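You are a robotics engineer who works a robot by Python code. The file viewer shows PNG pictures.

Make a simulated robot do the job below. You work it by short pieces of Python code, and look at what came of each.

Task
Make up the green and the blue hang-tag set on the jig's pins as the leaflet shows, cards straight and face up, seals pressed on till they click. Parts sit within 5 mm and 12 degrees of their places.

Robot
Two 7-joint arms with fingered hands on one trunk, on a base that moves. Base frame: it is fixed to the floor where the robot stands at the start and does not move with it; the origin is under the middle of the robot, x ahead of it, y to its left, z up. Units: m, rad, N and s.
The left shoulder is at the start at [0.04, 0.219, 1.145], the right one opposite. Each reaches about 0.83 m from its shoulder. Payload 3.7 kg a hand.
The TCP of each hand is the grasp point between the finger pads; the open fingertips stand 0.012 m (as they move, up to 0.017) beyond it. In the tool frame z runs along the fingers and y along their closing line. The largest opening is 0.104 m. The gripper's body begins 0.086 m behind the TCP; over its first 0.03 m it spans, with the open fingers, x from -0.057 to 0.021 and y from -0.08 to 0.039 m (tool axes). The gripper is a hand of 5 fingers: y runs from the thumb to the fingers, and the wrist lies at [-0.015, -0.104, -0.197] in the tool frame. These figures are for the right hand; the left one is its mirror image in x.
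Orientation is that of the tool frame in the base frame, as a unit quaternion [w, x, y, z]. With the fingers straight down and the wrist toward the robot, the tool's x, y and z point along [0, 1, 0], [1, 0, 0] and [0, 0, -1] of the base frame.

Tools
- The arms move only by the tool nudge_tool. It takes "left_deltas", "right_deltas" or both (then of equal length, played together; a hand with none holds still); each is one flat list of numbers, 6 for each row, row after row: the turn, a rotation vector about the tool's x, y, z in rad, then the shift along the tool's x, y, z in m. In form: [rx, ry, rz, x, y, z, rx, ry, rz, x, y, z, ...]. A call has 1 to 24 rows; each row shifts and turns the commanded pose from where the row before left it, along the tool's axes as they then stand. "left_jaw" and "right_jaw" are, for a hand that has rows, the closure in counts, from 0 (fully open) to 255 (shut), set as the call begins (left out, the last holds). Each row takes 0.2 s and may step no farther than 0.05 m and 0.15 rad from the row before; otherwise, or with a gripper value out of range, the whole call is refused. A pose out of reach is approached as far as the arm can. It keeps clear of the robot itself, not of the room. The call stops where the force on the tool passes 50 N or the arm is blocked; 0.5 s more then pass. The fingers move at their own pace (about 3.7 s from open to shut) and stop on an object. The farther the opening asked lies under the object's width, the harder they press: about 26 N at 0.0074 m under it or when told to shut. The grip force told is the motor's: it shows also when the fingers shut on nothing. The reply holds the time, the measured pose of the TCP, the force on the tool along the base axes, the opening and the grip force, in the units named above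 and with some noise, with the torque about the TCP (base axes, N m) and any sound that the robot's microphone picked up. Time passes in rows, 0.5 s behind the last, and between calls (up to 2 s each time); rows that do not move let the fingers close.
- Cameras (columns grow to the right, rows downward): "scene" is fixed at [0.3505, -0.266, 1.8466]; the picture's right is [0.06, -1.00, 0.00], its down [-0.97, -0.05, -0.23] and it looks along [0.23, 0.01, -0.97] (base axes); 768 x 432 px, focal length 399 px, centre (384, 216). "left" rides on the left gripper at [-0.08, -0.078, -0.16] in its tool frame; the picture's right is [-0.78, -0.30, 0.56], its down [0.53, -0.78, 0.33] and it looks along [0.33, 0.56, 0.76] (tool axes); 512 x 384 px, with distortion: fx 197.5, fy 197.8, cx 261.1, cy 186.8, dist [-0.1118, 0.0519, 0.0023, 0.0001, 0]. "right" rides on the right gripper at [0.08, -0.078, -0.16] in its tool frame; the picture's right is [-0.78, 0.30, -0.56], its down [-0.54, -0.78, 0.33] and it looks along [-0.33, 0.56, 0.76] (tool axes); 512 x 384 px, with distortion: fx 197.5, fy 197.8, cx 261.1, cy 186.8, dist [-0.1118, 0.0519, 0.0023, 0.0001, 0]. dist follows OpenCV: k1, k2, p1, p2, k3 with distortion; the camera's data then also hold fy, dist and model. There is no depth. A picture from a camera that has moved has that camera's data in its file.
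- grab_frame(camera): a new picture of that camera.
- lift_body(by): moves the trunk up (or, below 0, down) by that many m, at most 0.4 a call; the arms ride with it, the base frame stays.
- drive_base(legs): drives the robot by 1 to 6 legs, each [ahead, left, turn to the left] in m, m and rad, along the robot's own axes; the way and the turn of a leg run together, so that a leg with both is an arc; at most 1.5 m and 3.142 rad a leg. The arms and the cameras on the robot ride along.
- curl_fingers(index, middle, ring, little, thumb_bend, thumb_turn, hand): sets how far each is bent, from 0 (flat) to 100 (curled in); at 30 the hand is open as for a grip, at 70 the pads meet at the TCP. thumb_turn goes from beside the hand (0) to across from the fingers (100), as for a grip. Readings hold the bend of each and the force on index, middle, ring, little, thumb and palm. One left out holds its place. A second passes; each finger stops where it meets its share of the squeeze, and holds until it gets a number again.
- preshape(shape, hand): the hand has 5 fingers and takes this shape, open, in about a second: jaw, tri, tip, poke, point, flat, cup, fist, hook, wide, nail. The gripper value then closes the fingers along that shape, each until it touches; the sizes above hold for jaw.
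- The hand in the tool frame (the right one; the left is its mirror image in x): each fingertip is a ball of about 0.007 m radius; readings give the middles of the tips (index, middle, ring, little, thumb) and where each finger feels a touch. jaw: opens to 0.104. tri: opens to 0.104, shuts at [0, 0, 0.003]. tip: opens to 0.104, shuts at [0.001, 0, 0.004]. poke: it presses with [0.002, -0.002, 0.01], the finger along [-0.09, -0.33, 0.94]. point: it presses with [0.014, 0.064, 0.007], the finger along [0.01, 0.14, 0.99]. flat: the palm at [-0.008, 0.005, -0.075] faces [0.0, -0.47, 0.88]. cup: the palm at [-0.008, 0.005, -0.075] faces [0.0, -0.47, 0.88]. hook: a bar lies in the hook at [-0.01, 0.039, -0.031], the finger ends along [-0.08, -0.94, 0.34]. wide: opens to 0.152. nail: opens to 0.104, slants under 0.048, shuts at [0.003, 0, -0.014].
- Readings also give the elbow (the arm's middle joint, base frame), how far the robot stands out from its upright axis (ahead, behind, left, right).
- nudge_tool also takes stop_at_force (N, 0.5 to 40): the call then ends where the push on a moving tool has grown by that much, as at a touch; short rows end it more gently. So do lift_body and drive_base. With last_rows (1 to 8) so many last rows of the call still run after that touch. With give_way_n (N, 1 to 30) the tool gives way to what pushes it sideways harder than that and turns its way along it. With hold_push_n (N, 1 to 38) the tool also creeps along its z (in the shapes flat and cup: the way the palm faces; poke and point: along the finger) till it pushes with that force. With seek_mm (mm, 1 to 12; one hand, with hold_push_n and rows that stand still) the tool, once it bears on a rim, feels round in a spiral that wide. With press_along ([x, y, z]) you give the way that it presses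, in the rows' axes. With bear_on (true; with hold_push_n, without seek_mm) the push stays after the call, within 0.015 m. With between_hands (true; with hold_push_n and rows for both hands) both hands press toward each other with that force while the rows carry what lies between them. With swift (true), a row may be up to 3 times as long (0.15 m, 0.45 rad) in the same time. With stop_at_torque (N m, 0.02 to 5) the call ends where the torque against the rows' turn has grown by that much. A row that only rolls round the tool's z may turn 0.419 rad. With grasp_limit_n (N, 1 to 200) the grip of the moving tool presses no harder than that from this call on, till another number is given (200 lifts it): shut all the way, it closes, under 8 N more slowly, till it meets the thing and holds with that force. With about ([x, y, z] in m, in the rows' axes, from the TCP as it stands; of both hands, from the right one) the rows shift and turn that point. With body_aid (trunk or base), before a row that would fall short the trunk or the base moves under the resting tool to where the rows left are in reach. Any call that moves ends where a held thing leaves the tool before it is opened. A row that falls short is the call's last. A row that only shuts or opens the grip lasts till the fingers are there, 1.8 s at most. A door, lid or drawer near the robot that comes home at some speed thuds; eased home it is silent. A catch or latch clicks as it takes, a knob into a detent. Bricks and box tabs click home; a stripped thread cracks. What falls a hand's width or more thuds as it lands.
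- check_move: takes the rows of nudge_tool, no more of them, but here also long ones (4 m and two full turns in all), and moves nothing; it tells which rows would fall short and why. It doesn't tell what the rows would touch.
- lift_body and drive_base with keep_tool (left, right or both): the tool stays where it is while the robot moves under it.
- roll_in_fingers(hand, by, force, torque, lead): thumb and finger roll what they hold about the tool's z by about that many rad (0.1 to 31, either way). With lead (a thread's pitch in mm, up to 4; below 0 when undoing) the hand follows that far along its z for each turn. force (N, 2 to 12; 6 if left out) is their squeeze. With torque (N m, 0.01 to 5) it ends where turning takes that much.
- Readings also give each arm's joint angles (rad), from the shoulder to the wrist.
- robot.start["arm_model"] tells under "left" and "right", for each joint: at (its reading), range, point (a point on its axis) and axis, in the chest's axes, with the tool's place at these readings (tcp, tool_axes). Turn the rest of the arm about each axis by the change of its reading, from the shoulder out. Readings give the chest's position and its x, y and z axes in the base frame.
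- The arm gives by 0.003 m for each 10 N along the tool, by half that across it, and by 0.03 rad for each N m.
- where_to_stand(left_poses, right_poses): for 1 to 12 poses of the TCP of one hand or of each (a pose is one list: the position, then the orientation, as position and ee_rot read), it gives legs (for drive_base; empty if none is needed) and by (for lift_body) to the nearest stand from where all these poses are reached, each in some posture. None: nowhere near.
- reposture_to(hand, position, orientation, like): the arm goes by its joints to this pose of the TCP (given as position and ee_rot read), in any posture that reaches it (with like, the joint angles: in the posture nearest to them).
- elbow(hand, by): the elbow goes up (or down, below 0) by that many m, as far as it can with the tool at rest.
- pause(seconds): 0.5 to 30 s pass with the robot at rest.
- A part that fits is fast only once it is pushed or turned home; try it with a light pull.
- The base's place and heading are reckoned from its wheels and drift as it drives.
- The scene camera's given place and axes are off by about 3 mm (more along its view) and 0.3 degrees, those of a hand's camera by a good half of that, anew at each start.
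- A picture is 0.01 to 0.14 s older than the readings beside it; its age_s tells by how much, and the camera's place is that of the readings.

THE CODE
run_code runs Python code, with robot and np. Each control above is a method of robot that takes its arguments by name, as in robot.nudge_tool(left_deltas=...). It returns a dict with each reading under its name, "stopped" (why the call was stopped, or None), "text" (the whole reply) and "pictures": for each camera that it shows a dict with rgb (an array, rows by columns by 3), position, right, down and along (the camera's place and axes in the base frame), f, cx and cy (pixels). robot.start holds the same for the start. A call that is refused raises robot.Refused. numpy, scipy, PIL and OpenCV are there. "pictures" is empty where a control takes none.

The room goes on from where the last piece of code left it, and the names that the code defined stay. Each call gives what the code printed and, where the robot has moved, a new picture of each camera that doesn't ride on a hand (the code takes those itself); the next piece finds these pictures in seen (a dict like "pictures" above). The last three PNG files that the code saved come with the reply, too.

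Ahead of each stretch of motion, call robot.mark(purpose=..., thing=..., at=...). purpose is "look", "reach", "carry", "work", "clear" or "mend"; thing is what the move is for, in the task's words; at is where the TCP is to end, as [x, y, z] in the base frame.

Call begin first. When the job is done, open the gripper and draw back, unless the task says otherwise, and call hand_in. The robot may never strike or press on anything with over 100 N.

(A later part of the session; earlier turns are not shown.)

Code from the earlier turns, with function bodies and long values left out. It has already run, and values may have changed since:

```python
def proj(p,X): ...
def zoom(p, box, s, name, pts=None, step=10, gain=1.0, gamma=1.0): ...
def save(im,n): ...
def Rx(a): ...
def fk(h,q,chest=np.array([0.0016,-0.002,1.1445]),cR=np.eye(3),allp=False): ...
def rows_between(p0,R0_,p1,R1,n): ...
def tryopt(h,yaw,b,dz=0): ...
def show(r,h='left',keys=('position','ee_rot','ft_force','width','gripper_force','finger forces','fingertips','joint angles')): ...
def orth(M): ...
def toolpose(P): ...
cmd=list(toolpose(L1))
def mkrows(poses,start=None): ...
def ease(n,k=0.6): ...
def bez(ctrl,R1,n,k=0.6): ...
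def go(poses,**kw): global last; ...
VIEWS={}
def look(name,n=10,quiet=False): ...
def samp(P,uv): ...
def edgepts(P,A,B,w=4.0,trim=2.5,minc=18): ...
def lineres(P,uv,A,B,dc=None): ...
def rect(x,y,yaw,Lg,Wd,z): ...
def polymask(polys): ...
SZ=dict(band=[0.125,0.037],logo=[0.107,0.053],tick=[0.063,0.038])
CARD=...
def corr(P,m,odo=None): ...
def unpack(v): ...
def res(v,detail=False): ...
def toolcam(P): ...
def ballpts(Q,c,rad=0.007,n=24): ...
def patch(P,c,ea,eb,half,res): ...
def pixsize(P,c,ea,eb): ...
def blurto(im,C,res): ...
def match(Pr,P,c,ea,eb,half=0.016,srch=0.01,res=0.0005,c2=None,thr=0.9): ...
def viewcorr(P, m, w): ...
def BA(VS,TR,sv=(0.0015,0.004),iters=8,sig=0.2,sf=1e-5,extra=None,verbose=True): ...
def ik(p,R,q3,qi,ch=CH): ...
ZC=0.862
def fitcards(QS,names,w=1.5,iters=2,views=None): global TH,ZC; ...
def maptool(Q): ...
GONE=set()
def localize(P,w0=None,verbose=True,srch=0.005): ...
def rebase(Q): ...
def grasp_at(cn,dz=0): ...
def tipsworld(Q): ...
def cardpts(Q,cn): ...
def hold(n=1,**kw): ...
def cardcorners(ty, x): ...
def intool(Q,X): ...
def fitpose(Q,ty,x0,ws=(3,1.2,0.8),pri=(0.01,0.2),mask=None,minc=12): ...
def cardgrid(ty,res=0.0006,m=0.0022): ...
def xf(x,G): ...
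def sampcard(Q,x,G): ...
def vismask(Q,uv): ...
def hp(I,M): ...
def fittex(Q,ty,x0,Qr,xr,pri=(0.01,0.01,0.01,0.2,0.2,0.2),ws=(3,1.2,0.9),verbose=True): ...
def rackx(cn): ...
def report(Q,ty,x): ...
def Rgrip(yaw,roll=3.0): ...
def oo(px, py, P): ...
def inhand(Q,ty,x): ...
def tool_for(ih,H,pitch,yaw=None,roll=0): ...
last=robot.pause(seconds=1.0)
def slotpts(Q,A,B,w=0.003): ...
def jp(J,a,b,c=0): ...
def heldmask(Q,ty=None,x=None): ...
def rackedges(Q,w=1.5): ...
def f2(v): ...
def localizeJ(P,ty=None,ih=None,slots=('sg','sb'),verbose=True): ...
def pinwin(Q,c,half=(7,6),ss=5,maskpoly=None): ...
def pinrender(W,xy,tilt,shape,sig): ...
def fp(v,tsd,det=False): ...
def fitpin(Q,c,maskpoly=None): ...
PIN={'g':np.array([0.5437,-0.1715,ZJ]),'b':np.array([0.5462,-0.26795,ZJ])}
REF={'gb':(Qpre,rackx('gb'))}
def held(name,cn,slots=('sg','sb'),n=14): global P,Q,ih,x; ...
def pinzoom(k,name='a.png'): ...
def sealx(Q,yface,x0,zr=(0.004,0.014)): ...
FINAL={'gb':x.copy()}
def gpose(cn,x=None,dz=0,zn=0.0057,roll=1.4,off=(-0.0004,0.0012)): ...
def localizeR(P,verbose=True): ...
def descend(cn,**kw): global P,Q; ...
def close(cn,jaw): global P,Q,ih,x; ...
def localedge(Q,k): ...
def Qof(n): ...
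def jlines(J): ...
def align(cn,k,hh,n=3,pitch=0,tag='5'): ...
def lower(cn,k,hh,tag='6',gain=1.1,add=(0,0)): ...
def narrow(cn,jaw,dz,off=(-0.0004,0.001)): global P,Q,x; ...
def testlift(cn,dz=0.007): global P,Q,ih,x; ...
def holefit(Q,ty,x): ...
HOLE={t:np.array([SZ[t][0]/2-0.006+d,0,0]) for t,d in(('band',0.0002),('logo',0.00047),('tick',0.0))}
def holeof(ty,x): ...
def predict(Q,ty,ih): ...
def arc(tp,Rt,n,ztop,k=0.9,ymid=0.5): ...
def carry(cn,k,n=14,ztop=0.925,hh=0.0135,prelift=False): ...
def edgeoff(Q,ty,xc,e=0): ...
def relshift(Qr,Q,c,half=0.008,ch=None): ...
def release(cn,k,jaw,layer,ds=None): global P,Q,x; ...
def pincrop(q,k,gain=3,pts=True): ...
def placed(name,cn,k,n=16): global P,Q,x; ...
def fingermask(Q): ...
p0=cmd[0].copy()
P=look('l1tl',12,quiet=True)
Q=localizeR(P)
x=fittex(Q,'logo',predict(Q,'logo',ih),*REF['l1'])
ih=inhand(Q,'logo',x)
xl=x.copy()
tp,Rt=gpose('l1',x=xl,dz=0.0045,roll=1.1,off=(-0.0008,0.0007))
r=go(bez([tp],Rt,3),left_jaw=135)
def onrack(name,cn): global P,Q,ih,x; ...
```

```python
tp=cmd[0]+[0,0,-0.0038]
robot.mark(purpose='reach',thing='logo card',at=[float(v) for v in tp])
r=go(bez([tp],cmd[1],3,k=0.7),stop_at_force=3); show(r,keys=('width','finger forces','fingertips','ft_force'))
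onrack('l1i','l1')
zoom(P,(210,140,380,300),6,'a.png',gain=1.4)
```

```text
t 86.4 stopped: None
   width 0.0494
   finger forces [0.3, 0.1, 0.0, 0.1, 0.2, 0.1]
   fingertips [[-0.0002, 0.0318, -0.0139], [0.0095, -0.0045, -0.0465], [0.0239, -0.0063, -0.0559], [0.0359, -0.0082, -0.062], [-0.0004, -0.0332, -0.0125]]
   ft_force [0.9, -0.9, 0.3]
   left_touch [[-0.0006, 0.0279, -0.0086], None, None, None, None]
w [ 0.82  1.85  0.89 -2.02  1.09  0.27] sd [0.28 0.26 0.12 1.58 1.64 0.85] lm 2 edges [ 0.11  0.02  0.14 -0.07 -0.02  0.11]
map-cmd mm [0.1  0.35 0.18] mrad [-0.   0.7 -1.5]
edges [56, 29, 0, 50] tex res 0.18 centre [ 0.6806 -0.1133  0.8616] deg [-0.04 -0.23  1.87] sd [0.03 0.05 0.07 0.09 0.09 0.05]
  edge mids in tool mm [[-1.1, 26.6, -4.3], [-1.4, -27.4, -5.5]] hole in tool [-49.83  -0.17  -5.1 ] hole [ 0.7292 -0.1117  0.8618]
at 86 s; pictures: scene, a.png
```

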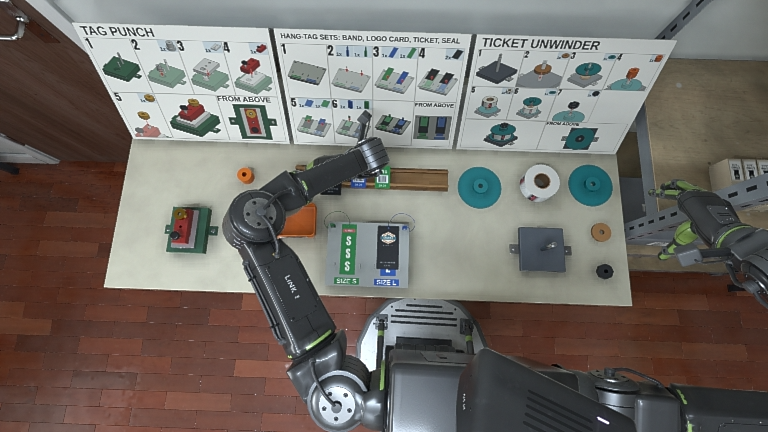

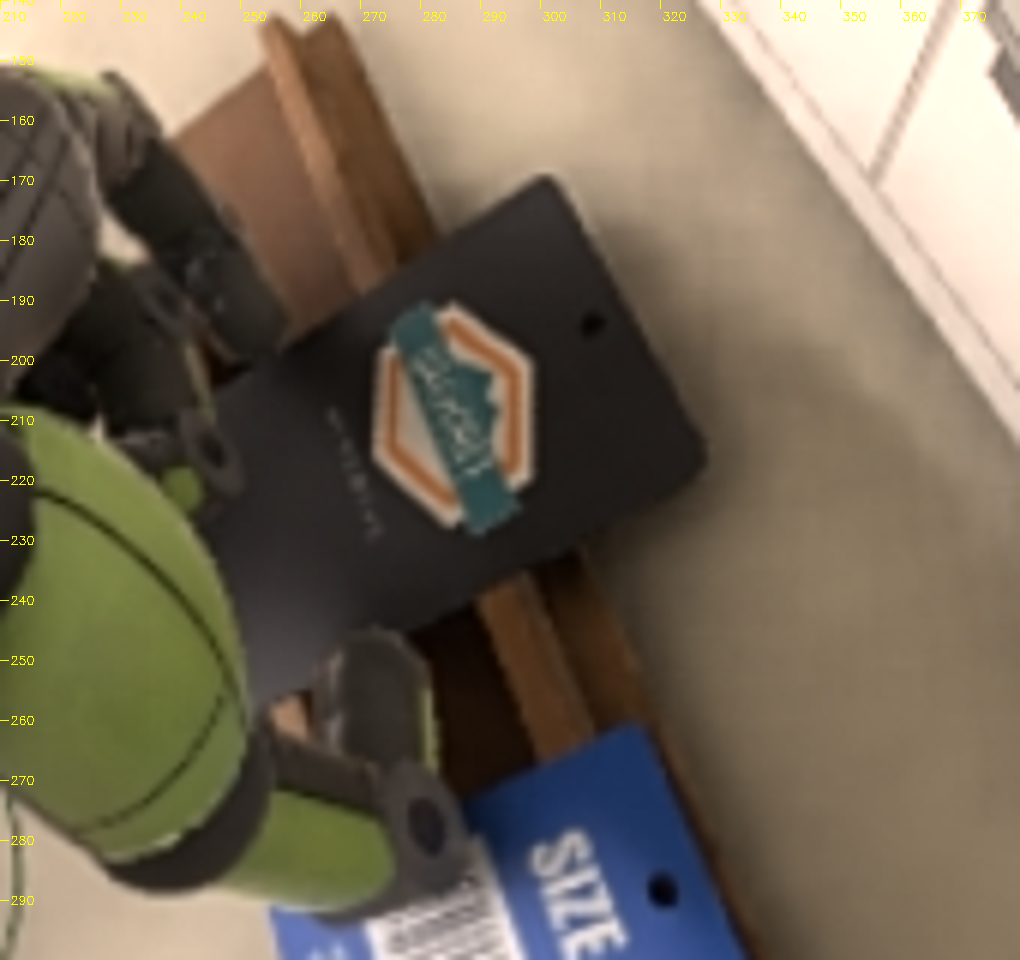

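```python
r=hold(1,left_jaw=148,grasp_limit_n=3); show(r,keys=('width','finger forces','fingertips','ft_force'))
onrack('l1j','l1')
zoom(P,(210,140,380,300),6,'a.png',gain=1.4)
```

```text
t 87.1 stopped: None
   width 0.0498
   finger forces [2.5, 0.0, 0.1, 0.0, 2.0, 0.1]
   fingertips [[-0.0009, 0.0312, -0.0126], [0.009, -0.0038, -0.0509], [0.0249, -0.0071, -0.0584], [0.0366, -0.0078, -0.0645], [-0.0001, -0.0319, -0.0134]]
   ft_force [0.3, 0.2, 2.1]
   left_mean force [0.28, -0.16, 1.14]
   left_touch [[0.0001, 0.0269, -0.0066], None, None, None, [-0.0007, -0.0268, -0.0079]]
   right_mean force [0.17, -0.02, 0.06]
w [ 0.92  0.64  0.53 -3.33  1.96  3.34] sd [0.28 0.25 0.12 1.54 1.65 0.83] lm 3 edges [ 0.15  0.18 -0.03 -0.34 -0.1   0.06]
map-cmd mm [-0.25  0.24  0.3 ] mrad [-0.7  1.3  1.8]
edges [56, 29, 0, 46] tex res 0.18 centre [ 0.6805 -0.1131  0.8619] deg [-0.12 -0.07  2.02] sd [0.03 0.05 0.07 0.09 0.09 0.05]
  edge mids in tool mm [[-1.2, 26.6, -4.3], [-1.6, -27.4, -5.5]] hole in tool [-49.95  -0.15  -5.04] hole [ 0.729  -0.1114  0.862 ]
at 87 s; pictures: scene, a.png
```

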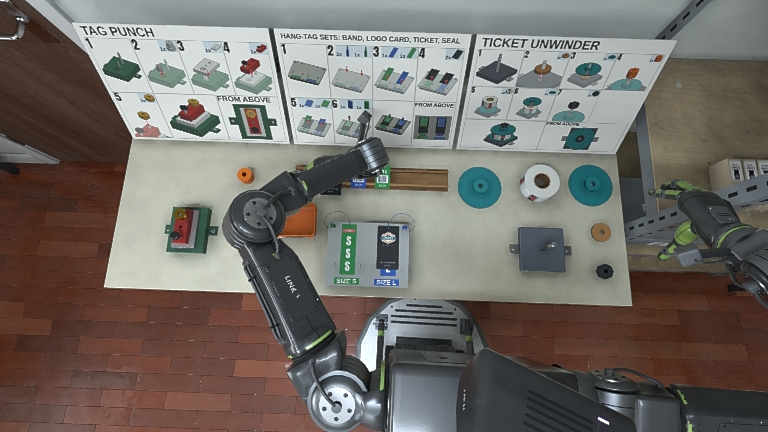

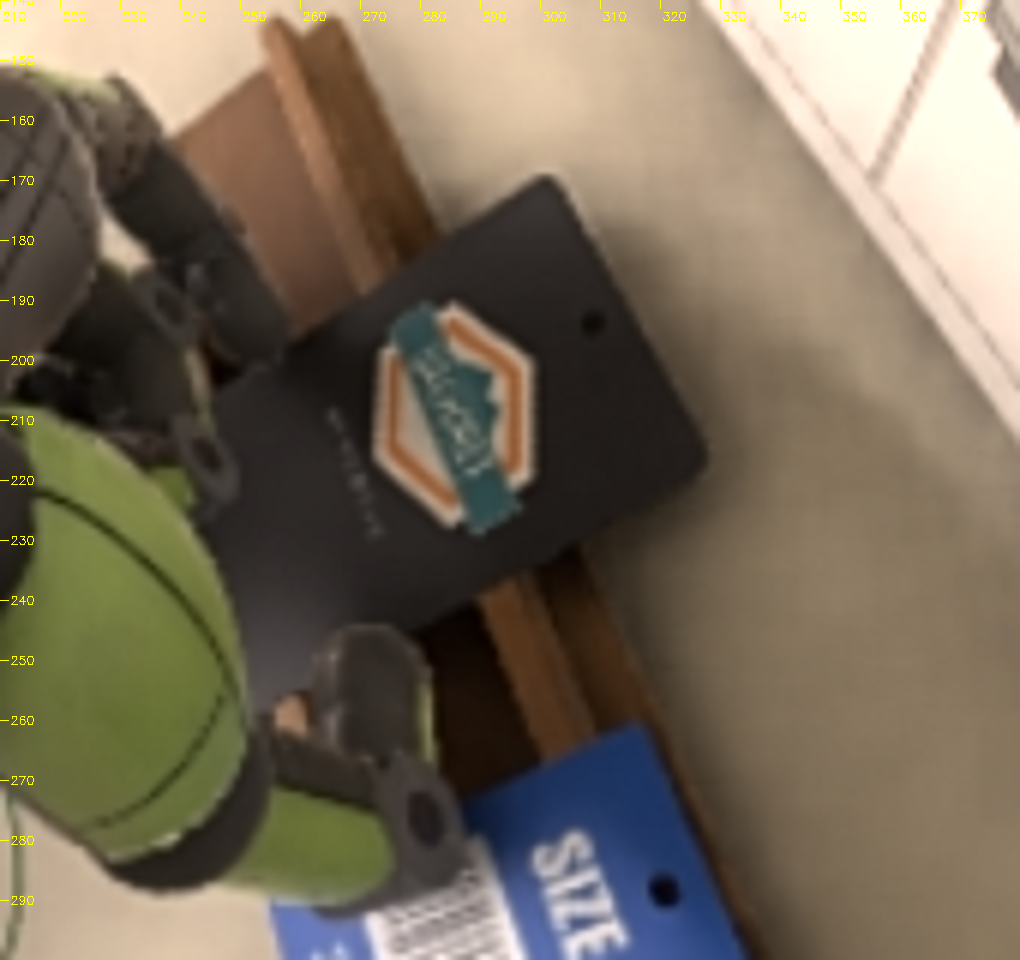

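```python
tp,_=tool_for(ih,PIN['g']+[0,0,0.003],0)
robot.mark(purpose='carry',thing='logo card',at=[float(v) for v in tp])
ok=testlift('l1'); print(ok)
zoom(P,(210,140,380,300),6,'b.png',gain=1.4)
```

```text
t 88.1 stopped: None
   width 0.0494
   finger forces [2.4, 0.1, 0.0, 0.0, 2.1, 0.1]
   fingertips [[-0.0009, 0.0312, -0.0126], [0.0083, -0.0035, -0.0533], [0.0239, -0.0059, -0.0601], [0.0367, -0.0075, -0.0661], [-0.0002, -0.0304, -0.013]]
   left_touch [[0.0017, 0.0273, -0.0076], None, None, None, [-0.0031, -0.0267, -0.0078]]
w [-0.13  1.76  0.58 -1.58 -0.17  1.74] sd [0.28 0.25 0.12 1.54 1.6  0.82] lm 4 edges [ 0.2   0.05  0.05 -0.24 -0.03  0.08]
map-cmd mm [ 0.18 -0.76 -1.96] mrad [ 1.  -2.3 -0.7]
edges [57, 35, 0, 46] tex res 0.16 centre [ 0.6806 -0.1143  0.8666] deg [ 2.03 -0.23  1.39] sd [0.03 0.05 0.07 0.09 0.09 0.05]
  edge mids in tool mm [[-1.4, 26.1, -4.9], [-1.2, -27.9, -4.2]] hole in tool [-49.85  -1.15  -4.71] hole [ 0.7291 -0.1132  0.8668]
True
at 88 s; pictures: scene, b.png
```

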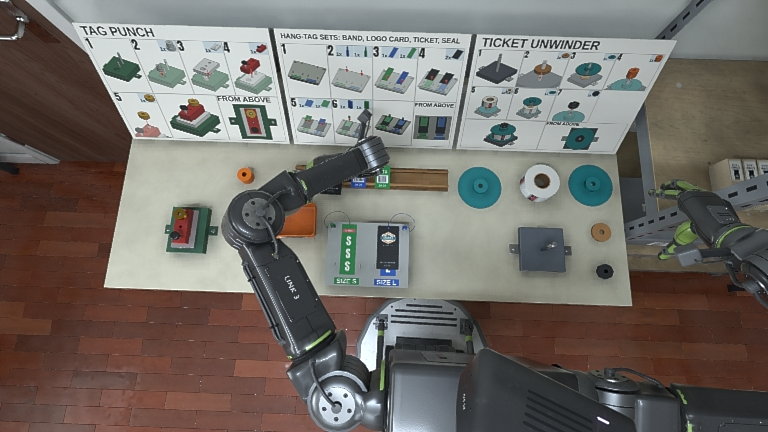

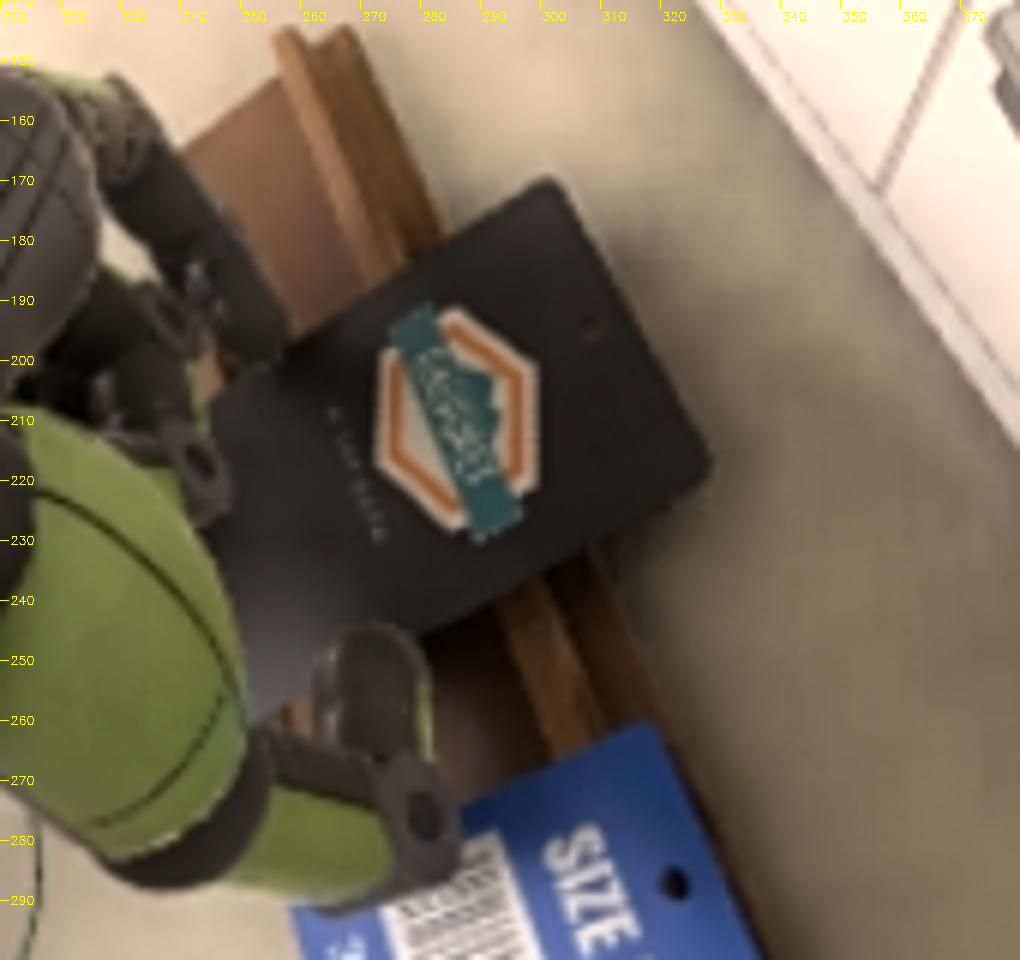

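```python
for k,v in VIEWS.items():
    if k.startswith('l2') or k.startswith('l1') or k.startswith('bb'):
        r=v['r']; f=r['left_fingertips']; t=r.get('left_touch')
        print(k,r['t'],r['left_width'],r['left_finger forces'][0],r['left_finger forces'][4],f[0],f[4],t and (t[0],t[4]))
P=look('l1k',12,quiet=True); Q=localizeR(P); x=fittex(Q,'logo',predict(Q,'logo',ih),*REF['l1']); report(Q,'logo',x)
g=robot.grab_frame(camera='left'); print({k:v for k,v in g.items() if k.startswith('left')})
```

```text
bb1 43.8 0.0484 0.0 0.0 [-0.0011, 0.0314, -0.0143] [0.0002, -0.0312, -0.0143] None
bb2 44.8 0.0484 0.1 1.8 [-0.0011, 0.0314, -0.0143] [-0.0011, -0.031, -0.0147] (None, [-0.0005, -0.0421, -0.0105])
bb3 46.2 0.0305 2.7 3.3 [-0.003, 0.0206, -0.0142] [-0.0024, -0.0244, -0.0157] ([0.0013, 0.0175, -0.0076], [-0.0021, -0.0199, -0.0091])
bb4 50.4 0.0296 2.1 3.9 [-0.0021, 0.0205, -0.0135] [-0.0024, -0.0244, -0.0157] ([0.0021, 0.016, -0.0078], [-0.002, -0.0205, -0.0075])
bb5 52.1 0.0296 2.0 3.9 [-0.0021, 0.0205, -0.0135] [-0.0024, -0.0244, -0.0157] ([0.002, 0.0159, -0.008], [-0.0024, -0.021, -0.0072])
bb6 53.2 0.0296 2.3 5.2 [-0.0021, 0.0205, -0.0135] [-0.0024, -0.0244, -0.0157] ([0.0025, 0.0164, -0.0086], [-0.0008, -0.0215, -0.0073])
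bb7 54.3 0.0492 0.0 2.5 [-0.0012, 0.0328, -0.0138] [0.0, -0.0346, -0.0131] (None, [0.0038, -0.0293, -0.0061])
l21 57.3 0.0555 0.1 0.0 [-0.0005, 0.0337, -0.0095] [0.0, -0.0351, -0.0099] None
l22 58.4 0.0555 0.0 0.0 [-0.0005, 0.0337, -0.0095] [0.0, -0.0351, -0.0099] None
l22b 60.2 0.0556 0.0 0.0 [-0.0001, 0.0341, -0.0083] [-0.0006, -0.0351, -0.0097] None
l23 61.1 0.0443 0.1 0.0 [-0.0009, 0.0292, -0.0146] [-0.0007, -0.0302, -0.0149] None
l24 67.8 0.0449 6.2 5.5 [-0.0008, 0.031, -0.0145] [-0.0013, -0.03, -0.0137] ([0.0001, 0.028, -0.0073], [-0.0035, -0.0253, -0.0078])
l25 68.3 0.0449 6.3 5.7 [-0.0008, 0.031, -0.0145] [-0.0013, -0.03, -0.0137] ([0.0019, 0.0276, -0.008], [-0.0029, -0.0257, -0.008])
l2tl 64.4 0.0449 5.8 5.3 [-0.0008, 0.031, -0.0145] [-0.0013, -0.03, -0.0137] ([0.0007, 0.0285, -0.0076], [-0.0024, -0.0258, -0.0085])
l26 69.2 0.0449 10.0 6.9 [-0.0008, 0.031, -0.0145] [-0.0013, -0.03, -0.0137] ([0.0011, 0.0263, -0.0084], [-0.0038, -0.0276, -0.0073])
l27 70.2 0.0541 2.4 0.1 [0.0, 0.0336, -0.0096] [0.0002, -0.0347, -0.0103] ([-0.0033, 0.0316, -0.0009], None)
l28 70.2 0.0541 2.4 0.1 [0.0, 0.0336, -0.0096] [0.0002, -0.0347, -0.0103] ([-0.0033, 0.0316, -0.0009], None)
l29 71.3 0.055 0.0 0.0 [0.0001, 0.0337, -0.0089] [0.0002, -0.0347, -0.0103] None
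l2a 72.7 0.0359 0.1 0.0 [-0.0019, 0.0238, -0.0135] [-0.0011, -0.026, -0.0146] None
l2b 74.4 0.0334 0.4 0.6 [-0.0019, 0.0238, -0.0135] [-0.0021, -0.0244, -0.0152] ([-0.0064, 0.0196, -0.007], [-0.0018, -0.0245, -0.0078])
l2c 75.3 0.034 2.3 1.3 [-0.0019, 0.0238, -0.0135] [-0.0003, -0.0252, -0.0144] ([-0.005, 0.02, -0.0058], [-0.0013, -0.0253, -0.0079])
l2d 76.1 0.0334 3.3 1.9 [-0.0019, 0.0238, -0.0135] [-0.0016, -0.0238, -0.0145] ([-0.005, 0.0211, -0.006], [-0.0008, -0.0255, -0.0085])
l2e 77.2 0.0348 0.0 0.0 [-0.0019, 0.0238, -0.0135] [-0.0016, -0.0251, -0.0146] None
l11 80.5 0.0543 0.0 0.1 [0.0003, 0.0338, -0.0096] [-0.0009, -0.0354, -0.0094] None
l12 81.7 0.0543 0.0 0.0 [0.0003, 0.0338, -0.0096] [-0.0009, -0.0354, -0.0094] None
l13 83.0 0.0526 3.9 1.2 [0.0005, 0.0311, -0.0109] [-0.001, -0.0315, -0.0107] ([-0.0001, 0.0272, -0.005], [-0.0008, -0.0269, -0.0067])
l1tl 88.1 0.0494 2.4 2.1 [-0.0009, 0.0312, -0.0126] [-0.0002, -0.0304, -0.013] ([0.0017, 0.0273, -0.0076], [-0.0031, -0.0267, -0.0078])
l1m1 85.5 0.0496 0.0 0.1 [-0.0002, 0.0318, -0.0139] [-0.0001, -0.032, -0.0132] None
l1h 85.5 0.0496 0.0 0.1 [-0.0002, 0.0318, -0.0139] [-0.0001, -0.032, -0.0132] None
l1i 86.4 0.0494 0.3 0.2 [-0.0002, 0.0318, -0.0139] [-0.0004, -0.0332, -0.0125] ([-0.0006, 0.0279, -0.0086], None)
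l1j 87.1 0.0498 2.5 2.0 [-0.0009, 0.0312, -0.0126] [-0.0001, -0.0319, -0.0134] ([0.0001, 0.0269, -0.0066], [-0.0007, -0.0268, -0.0079])
w [-0.13  1.76  0.58 -1.58 -0.17  1.74] sd [0.28 0.25 0.12 1.54 1.6  0.82] lm 4 edges [ 0.2   0.05  0.05 -0.24 -0.03  0.08]
edges [57, 34, 0, 46] tex res 0.16 centre [ 0.6806 -0.1143  0.8666] deg [ 2.03 -0.23  1.39] sd [0.03 0.05 0.07 0.09 0.09 0.05]
  edge mids in tool mm [[-1.4, 26.1, -4.9], [-1.2, -27.9, -4.2]] hole in tool [-49.85  -1.15  -4.72] hole [ 0.7291 -0.1132  0.8668]
{}
at 88 s; pictures: none, as the robot has not moved
```

```python
r=hold(1,left_jaw=150,grasp_limit_n=6); show(r,keys=('width','finger forces','fingertips','ft_force'))
onrack('l1l','l1')
zoom(P,(210,140,380,300),6,'a.png',gain=1.4)
```

```text
t 88.8 stopped: None
   width 0.0492
   finger forces [5.0, 0.0, 0.0, 0.1, 4.5, 0.0]
   fingertips [[-0.0009, 0.0312, -0.0126], [0.0086, -0.0025, -0.0547], [0.0251, -0.0055, -0.0619], [0.0368, -0.0059, -0.0675], [-0.0009, -0.0311, -0.0142]]
   ft_force [0.8, 0.0, 1.2]
   left_mean force [-0.32, 0.04, 0.12]
   left_touch [[0.0006, 0.0268, -0.0078], None, None, None, [-0.0036, -0.027, -0.0074]]
   right_mean force [0.16, 0.12, -0.08]
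w [-0.03  1.6   1.39 -1.59 -0.03  2.1 ] sd [0.28 0.25 0.12 1.54 1.6  0.82] lm 4 edges [ 0.2   0.04  0.06 -0.21 -0.05  0.04]
map-cmd mm [-0.04  0.03  0.68] mrad [0.2 0.6 0.6]
edges [58, 35, 0, 43] tex res 0.16 centre [ 0.6813 -0.1143  0.8674] deg [ 2.22 -2.14  1.51] sd [0.03 0.05 0.07 0.09 0.09 0.05]
  edge mids in tool mm [[-2.1, 26.1, -5.1], [-2.0, -28.0, -4.2]] hole in tool [-50.53  -1.09  -6.51] hole [ 0.7298 -0.1131  0.8693]
at 89 s; pictures: scene, a.png
```

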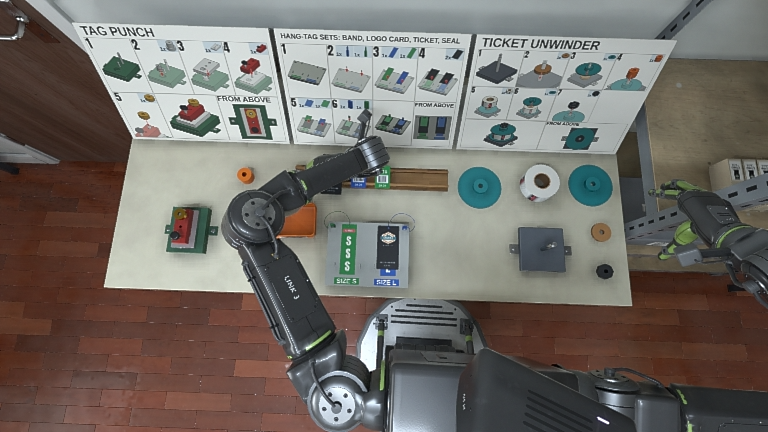

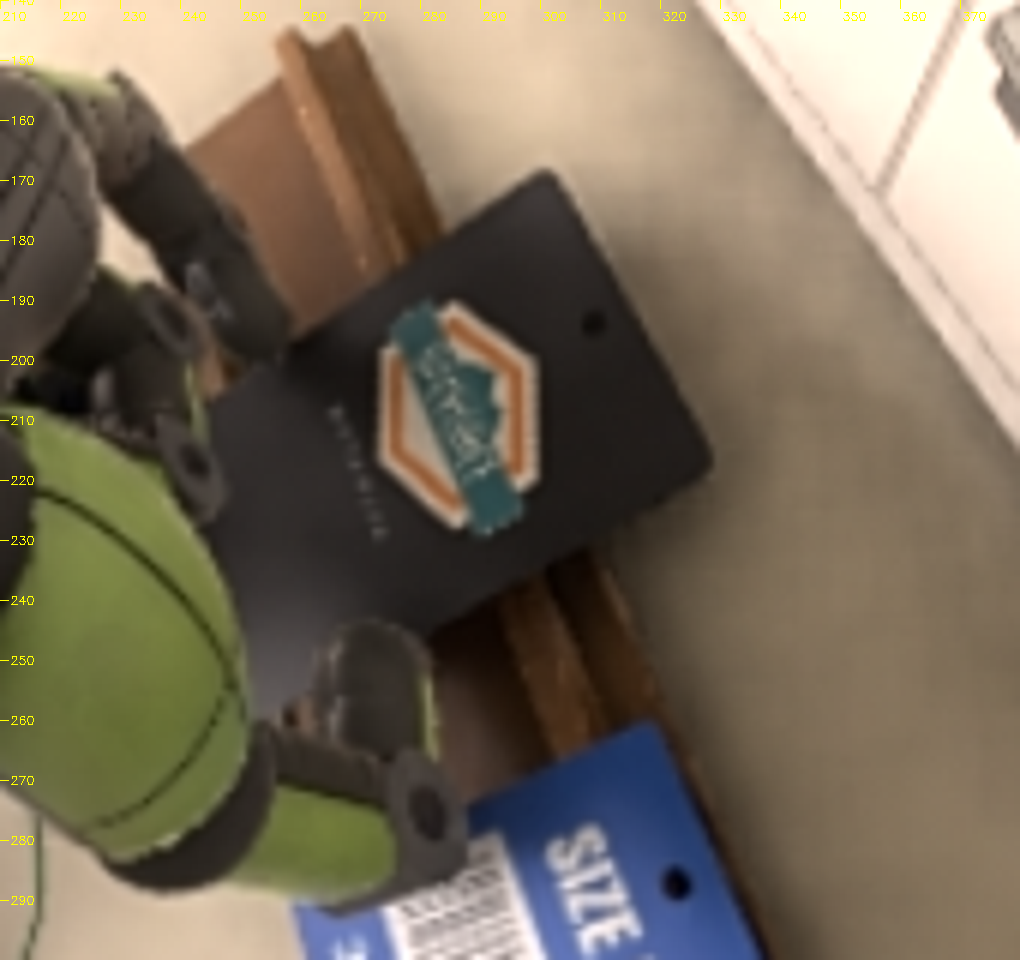

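```python
def carry(cn,k,n=14,ztop=0.925,hh=0.0128,pitch=2.5):
    tp,Rt=tool_for(ih,PIN[k]+[0,0,hh],pitch)
    poses=arc(tp+[0,0,0.004],Rt,n,ztop,k=0.7,ymid=0.85)+[(tp,Rt)]
    c=robot.check_move(left_deltas=mkrows(poses))['text']; print(c.split('\n')[0])
    assert c.startswith('every')
    r=go(poses); show(r,keys=('width','finger forces','joint angles'))
    if r['stopped']: return None
    H=held(cn+'4',cn); print('hole-pin mm',(H-PIN[k])*1e3); localedge(Q,k); pinzoom(k); return H
tp,Rt=tool_for(ih,PIN['g']+[0,0,0.0128],2.5)
for p_,_ in arc(tp+[0,0,0.004],Rt,14,0.925,k=0.7,ymid=0.85): print(np.round(p_,4))
```

```text
[ 0.6788 -0.1136  0.8704]
[ 0.676 -0.115  0.882]
[ 0.6684 -0.1187  0.8952]
[ 0.6551 -0.1247  0.9069]
[ 0.6375 -0.132   0.9155]
[ 0.6173 -0.1397  0.9212]
[ 0.5956 -0.1472  0.9243]
[ 0.5736 -0.1541  0.9253]
[ 0.552  -0.1601  0.9243]
[ 0.5319 -0.165   0.9212]
[ 0.5143 -0.1686  0.9159]
[ 0.501  -0.1708  0.9079]
[ 0.4941 -0.1718  0.8982]
[ 0.4928 -0.1719  0.8908]
at 89 s; pictures: none, as the robot has not moved
```

```python
H=carry('l1','g')
```

```text
every row is in reach
t 92.1 stopped: None
   width 0.0492
   finger forces [5.2, 0.1, 0.0, 0.0, 4.2, 0.1]
   joint angles [1.878, 0.723, -2.136, 2.264, -1.585, 1.782, -0.096]
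   left_touch [[-0.0007, 0.0276, -0.0076], None, None, None, [-0.0041, -0.0273, -0.0067]]
w [-1.23  1.21  1.09  1.37 -4.11 -2.37] sd [0.44 0.41 0.18 2.3  1.84 1.09] lm 0 [('far', 253, -0.65), ('near', 83, -0.19), ('left', 22, -0.17), ('sg', 2, 0.03), ('sb', 2, -0.01)] rack rms 0.06
map-cmd mm [-1.18  0.89  1.83] mrad [ 0.4  3.2 -2.3]
edges [54, 41, 0, 45] tex res 0.16 centre [ 0.4941 -0.1719  0.8931] deg [-0.15  2.85  1.38] sd [0.04 0.05 0.07 0.09 0.09 0.05]
  edge mids in tool mm [[-2.1, 26.0, -5.1], [-2.0, -28.0, -4.3]] hole in tool [-50.59  -1.08  -6.41] hole [ 0.5426 -0.1707  0.8907]
hole-pin mm [-1.1218  0.7731 14.3599]
far edge mm [(15, 10.73), (18, 13.53)] slot dy [0.17 0.01] tan 0.178
at 92 s; pictures: scene, a.png
```

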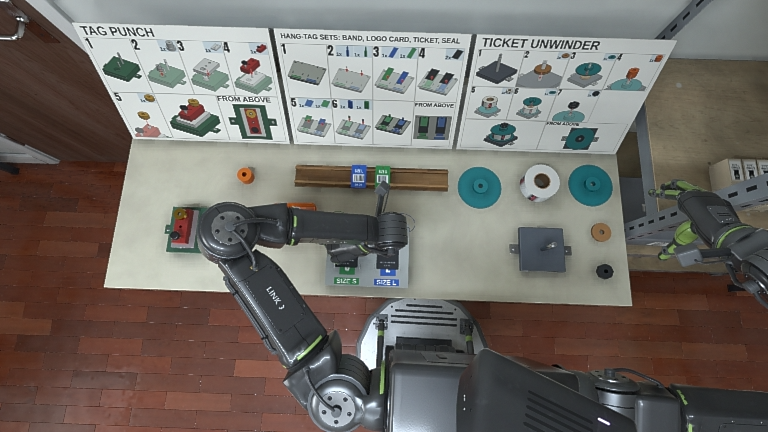

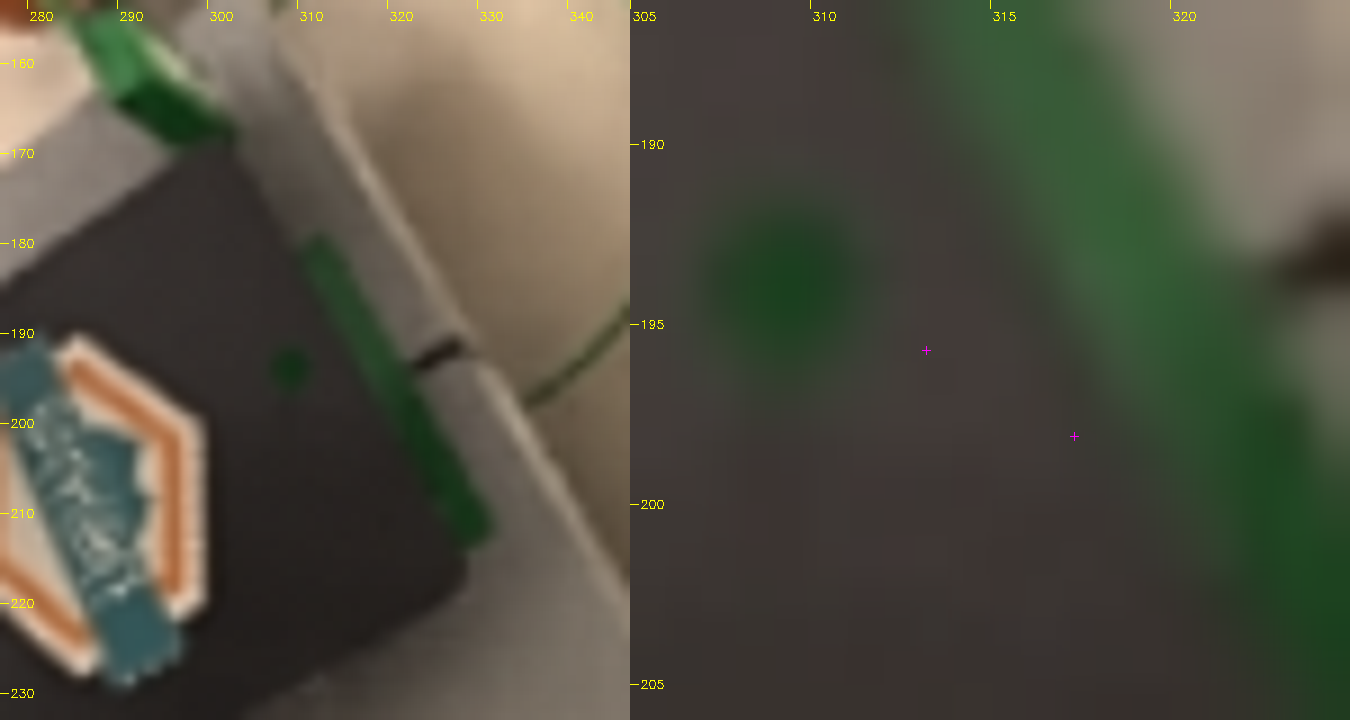

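```python
print([k for k in VIEWS if 'w' in VIEWS[k]], list(FINAL))
print('band far edge',edgeoff(Q,'band',FINAL['gb'],0) if 'gb' in FINAL else None)
save(zoom(P,(0,0,512,384),2.4,None,gain=1.3,step=50),'b.png')
```

```text
['H2', 'H3', 'H3b', 'gb_g0', 'gb_g1', 'gb_g2', 'gb_g3', 'gb_g4', 'gb_m1', 'gb_m2', 'gb_m3', 'J1', 'N1', 'N2', 'N3', 'N4', 'N5', 'N6', 'J2', 'J3', 'J4', 'J5', 'J6', 'bb1', 'bb2', 'bb3', 'bb4', 'bb5', 'bb6', 'bb7', 'l21', 'l22', 'l22b', 'l23', 'l24', 'l25', 'l2tl', 'l26', 'l27', 'l28', 'l29', 'l2a', 'l2b', 'l2c', 'l2d', 'l2e', 'l11', 'l12', 'l13', 'l1tl', 'l1m1', 'l1h', 'l1i', 'l1j', 'l1k', 'l1l', 'l14'] ['gb', 'bb', 'l2']
band far edge (35, -0.28)
at 92 s; pictures: b.png
```

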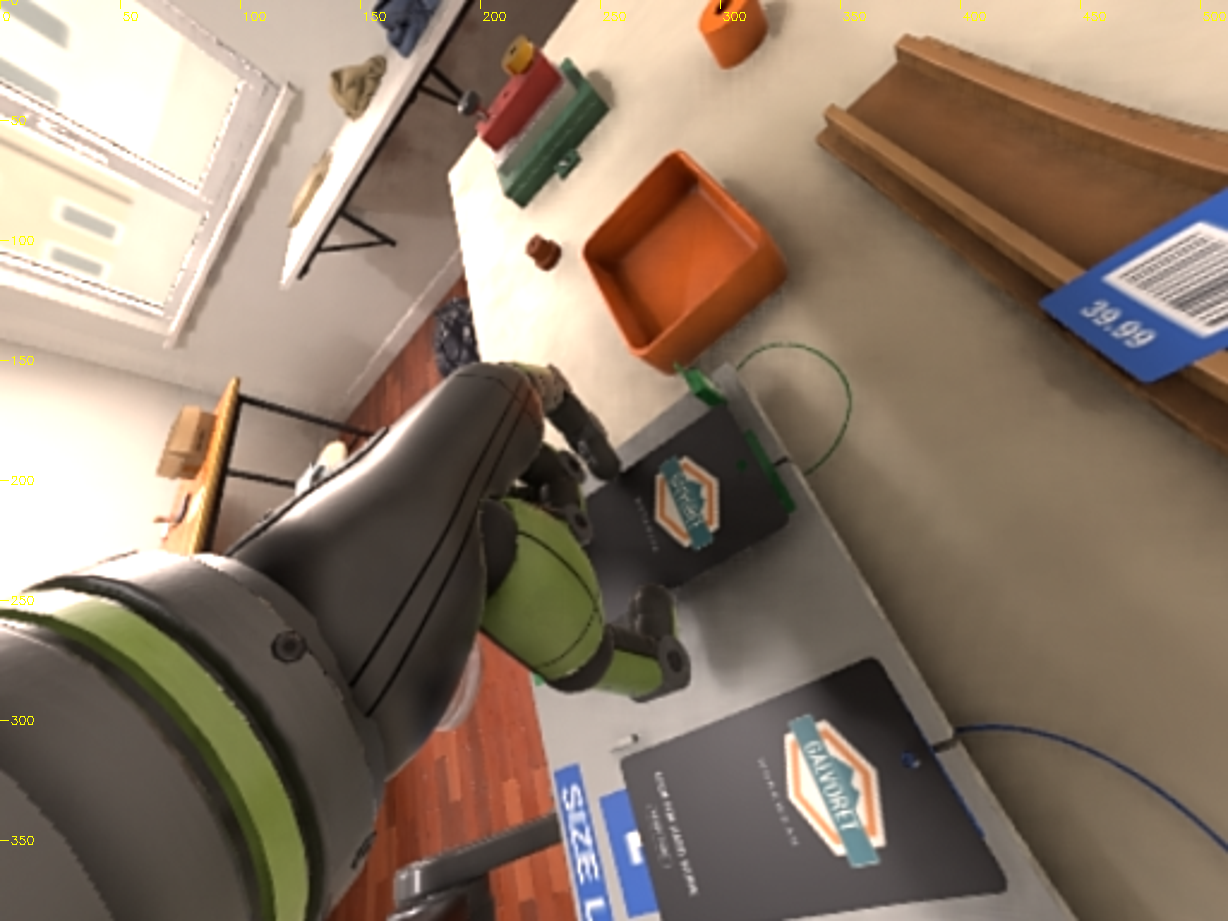

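```python
xl=fittex(Q,'logo',FINAL['l2'],*REF['l2']); print('l2 hole-pin',(holeof('logo',xl)-PIN['b'])*1e3)
print('gb hole-pin',(holeof('band',FINAL['gb'])-PIN['g'])*1e3, 'holefit', holefit(Q,'logo',x))
def shift(cn,k,hh,tag,gain=1.0,add=(0,0),n=3):
    H=holeof(CARD[cn][0],x); d=PIN[k]+[add[0],add[1],hh]-H; d[:2]*=gain
    r=go(bez([cmd[0]+d],cmd[1],n,k=0.7)); show(r,keys=('width','finger forces'))
    H=held(cn+tag,cn); print('hole-pin mm',(H-PIN[k])*1e3); localedge(Q,k); pinzoom(k); return H
H=shift('l1','g',0.0110,'5',add=(-0.00015,0))
print('band far edge',edgeoff(Q,'band',FINAL['gb'],0))
```

```text
edges [92, 45, 60, 115] tex res 0.28 centre [ 0.4967 -0.2703  0.8775] deg [ 0.09 -0.2   1.64] sd [0.03 0.02 0.05 0.09 0.06 0.03]
l2 hole-pin [-0.4191 -0.8709  1.3545]
gb hole-pin [0.4248 0.3429 0.7791] holefit (array([0.65, 0.12, 1.98]), array([-14.,   2.,  -9.]))
t 93.2 stopped: None
   width 0.0492
   finger forces [5.3, 0.0, 0.0, 0.0, 4.3, 0.1]
   left_touch [[0.0, 0.0271, -0.008], None, None, None, [-0.0039, -0.0262, -0.0069]]
w [-1.    0.19 -0.48  0.12 -4.5  -3.05] sd [0.4  0.39 0.18 2.26 1.73 1.06] lm 0 [('far', 235, -0.52), ('near', 87, -0.16), ('left', 19, -0.07), ('sg', 2, 0.01), ('sb', 2, 0.0)] rack rms 0.08
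map-cmd mm [ 0.14 -0.08 -1.26] mrad [-1.  -1.8 -1.3]
edges [0, 0, 0, 43] tex res 0.16 centre [ 0.4952 -0.1727  0.8885] deg [-0.21  2.74  1.33] sd [0.04 0.05 0.08 0.09 0.09 0.05]
  edge mids in tool mm [[-2.1, 26.0, -5.0], [-2.0, -28.0, -4.3]] hole in tool [-50.58  -1.05  -6.37] hole [ 0.5437 -0.1716  0.8861]
hole-pin mm [-0.0365 -0.1103  9.7993]
far edge mm [(23, 10.85), (13, 13.34)] slot dy [0.19 0.07] tan 0.187
band far edge (35, -0.27)
at 93 s; pictures: scene, a.png
```

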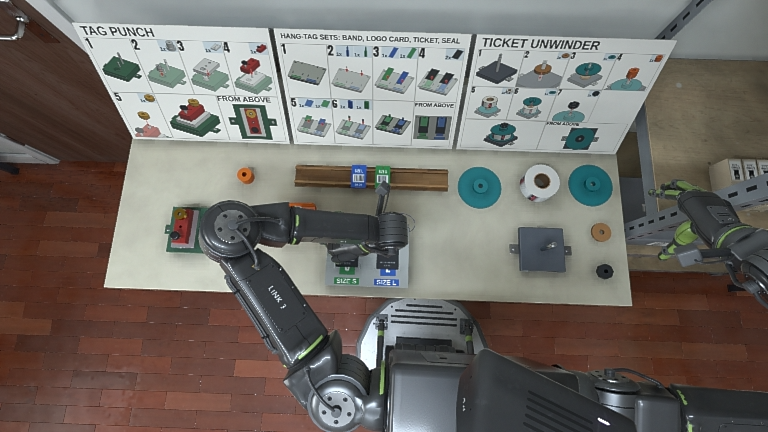

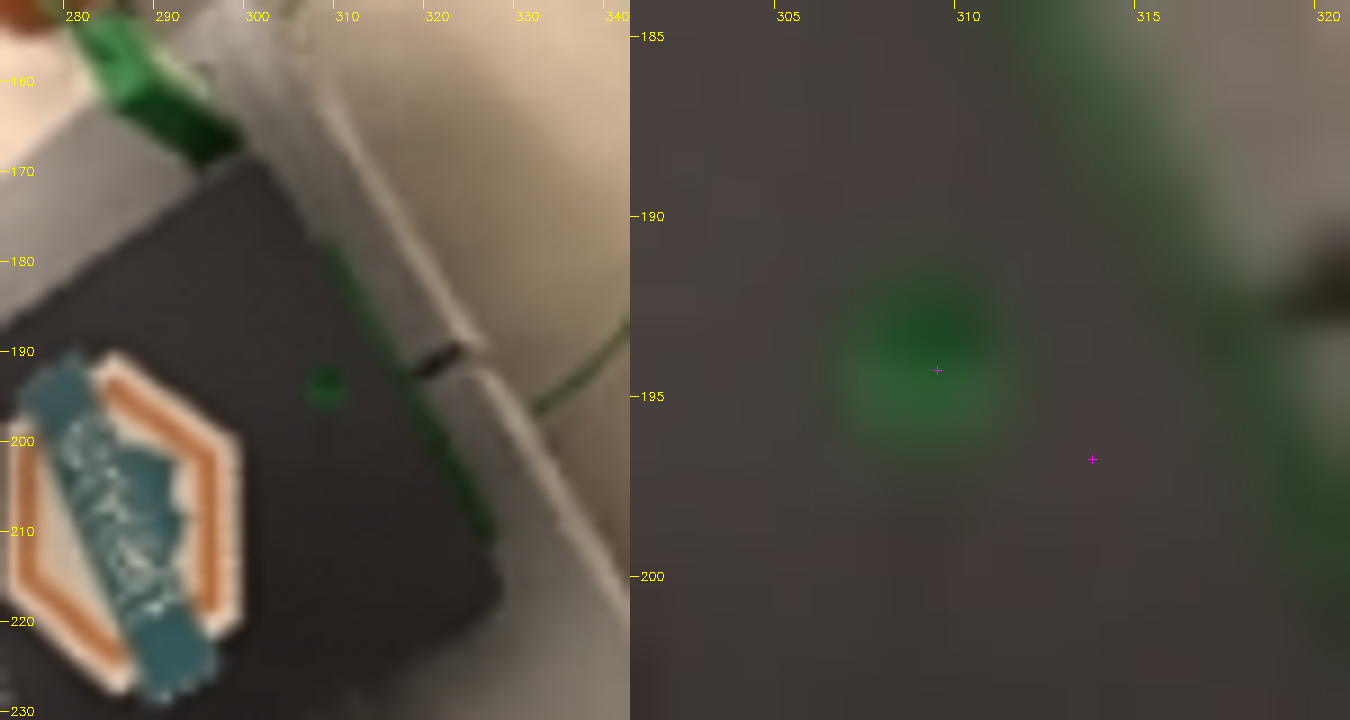

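```python
H=shift('l1','g',0.0062,'6',gain=0)
print('band far edge',edgeoff(Q,'band',FINAL['gb'],0))
```

```text
t 94.2 stopped: None
   width 0.0492
   finger forces [5.2, 0.1, 0.0, 0.0, 4.4, 0.1]
   left_touch [[0.0003, 0.0271, -0.0077], None, None, None, [-0.0037, -0.0272, -0.0071]]
w [-0.67  1.5   0.96  2.52 -3.49 -2.  ] sd [0.41 0.38 0.18 2.22 1.73 1.07] lm 0 [('far', 253, -0.69), ('near', 90, -0.04), ('left', 19, 0.01), ('sg', 2, -0.01), ('sb', 2, 0.01)] rack rms 0.12
map-cmd mm [-0.05 -0.88  0.14] mrad [1.1 0.3 0.6]
edges [38, 0, 0, 47] tex res 0.16 centre [ 0.4953 -0.1738  0.8853] deg [-0.4   2.75  1.48] sd [0.04 0.05 0.08 0.09 0.09 0.05]
  edge mids in tool mm [[-2.1, 25.8, -5.2], [-2.2, -28.2, -4.7]] hole in tool [-50.68  -1.14  -6.66] hole [ 0.5437 -0.1725  0.8829]
hole-pin mm [ 0.0477 -1.0479  6.6102]
far edge mm [(21, 10.82), (16, 13.51)] slot dy [0.22 0.09] tan 0.191
band far edge (33, -0.42)
at 94 s; pictures: scene, a.png
```

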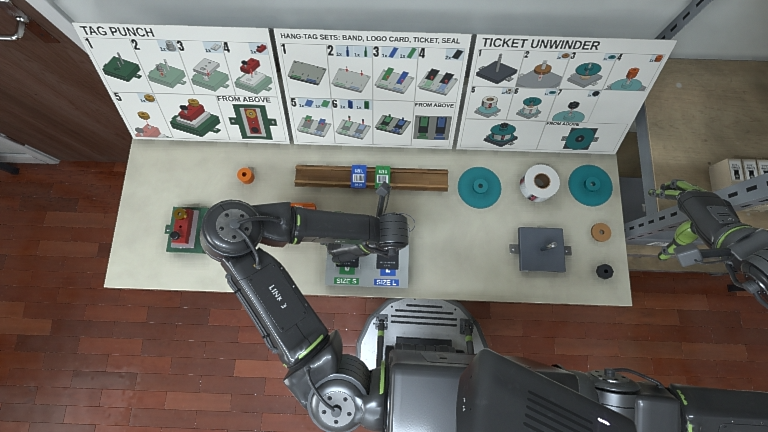

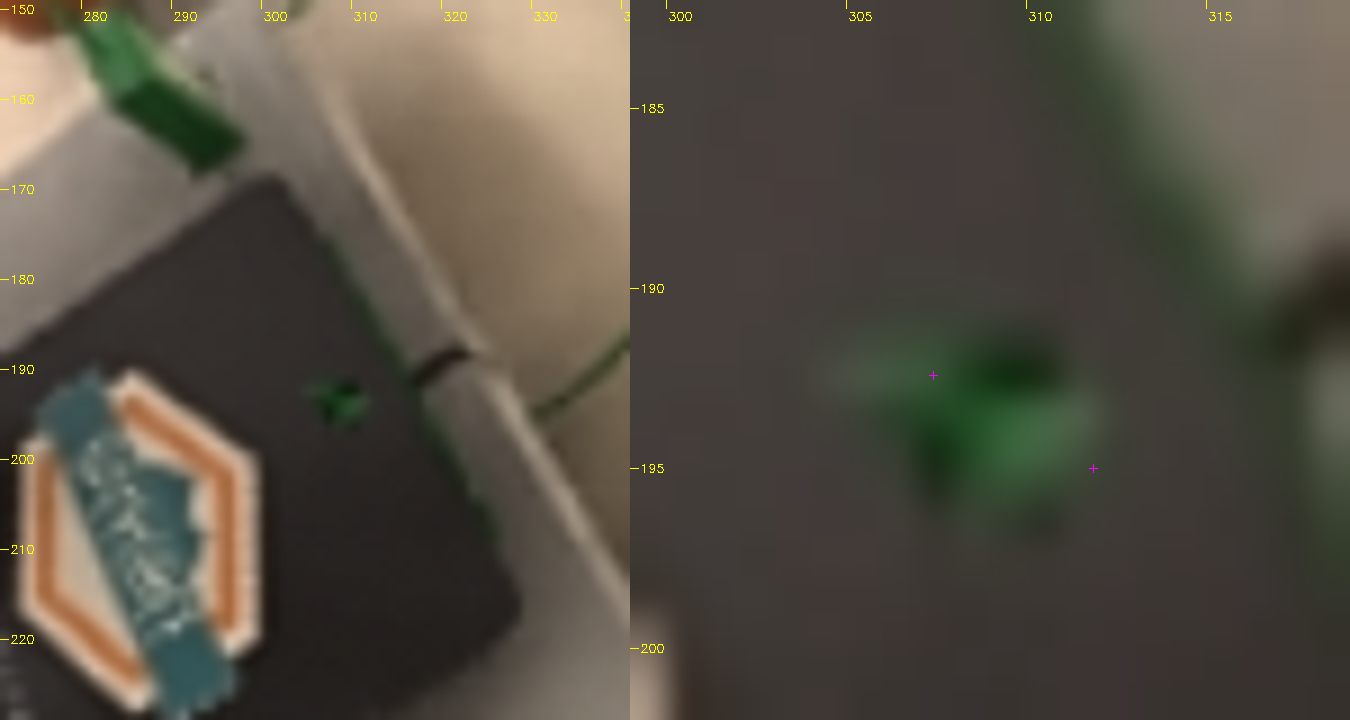

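```python
def pincrop2(q,k,gain=3,gray=False):
    c=PIN[k]; u=proj(q,c)[0].astype(int); q=dict(q)
    if gray: q['rgbf']=np.repeat((q['rgbf']@[0.299,0.587,0.114])[...,None],3,2)
    return zoom(q,(u[0]-11,u[1]-11,u[0]+6,u[1]+6),18,None,pts=proj(q,[c,c+[0,0,0.0045],c+[0,0,0.009]]),gain=gain,step=5)
ns=['J4','J5','J6','l15','l16']
save(np.vstack([np.hstack([pincrop2(Qof(n),'g',3) for n in ns]),np.hstack([pincrop2(Qof(n),'g',4,True) for n in ns])]),'a.png')
```

```text
at 94 s; pictures: a.png
```

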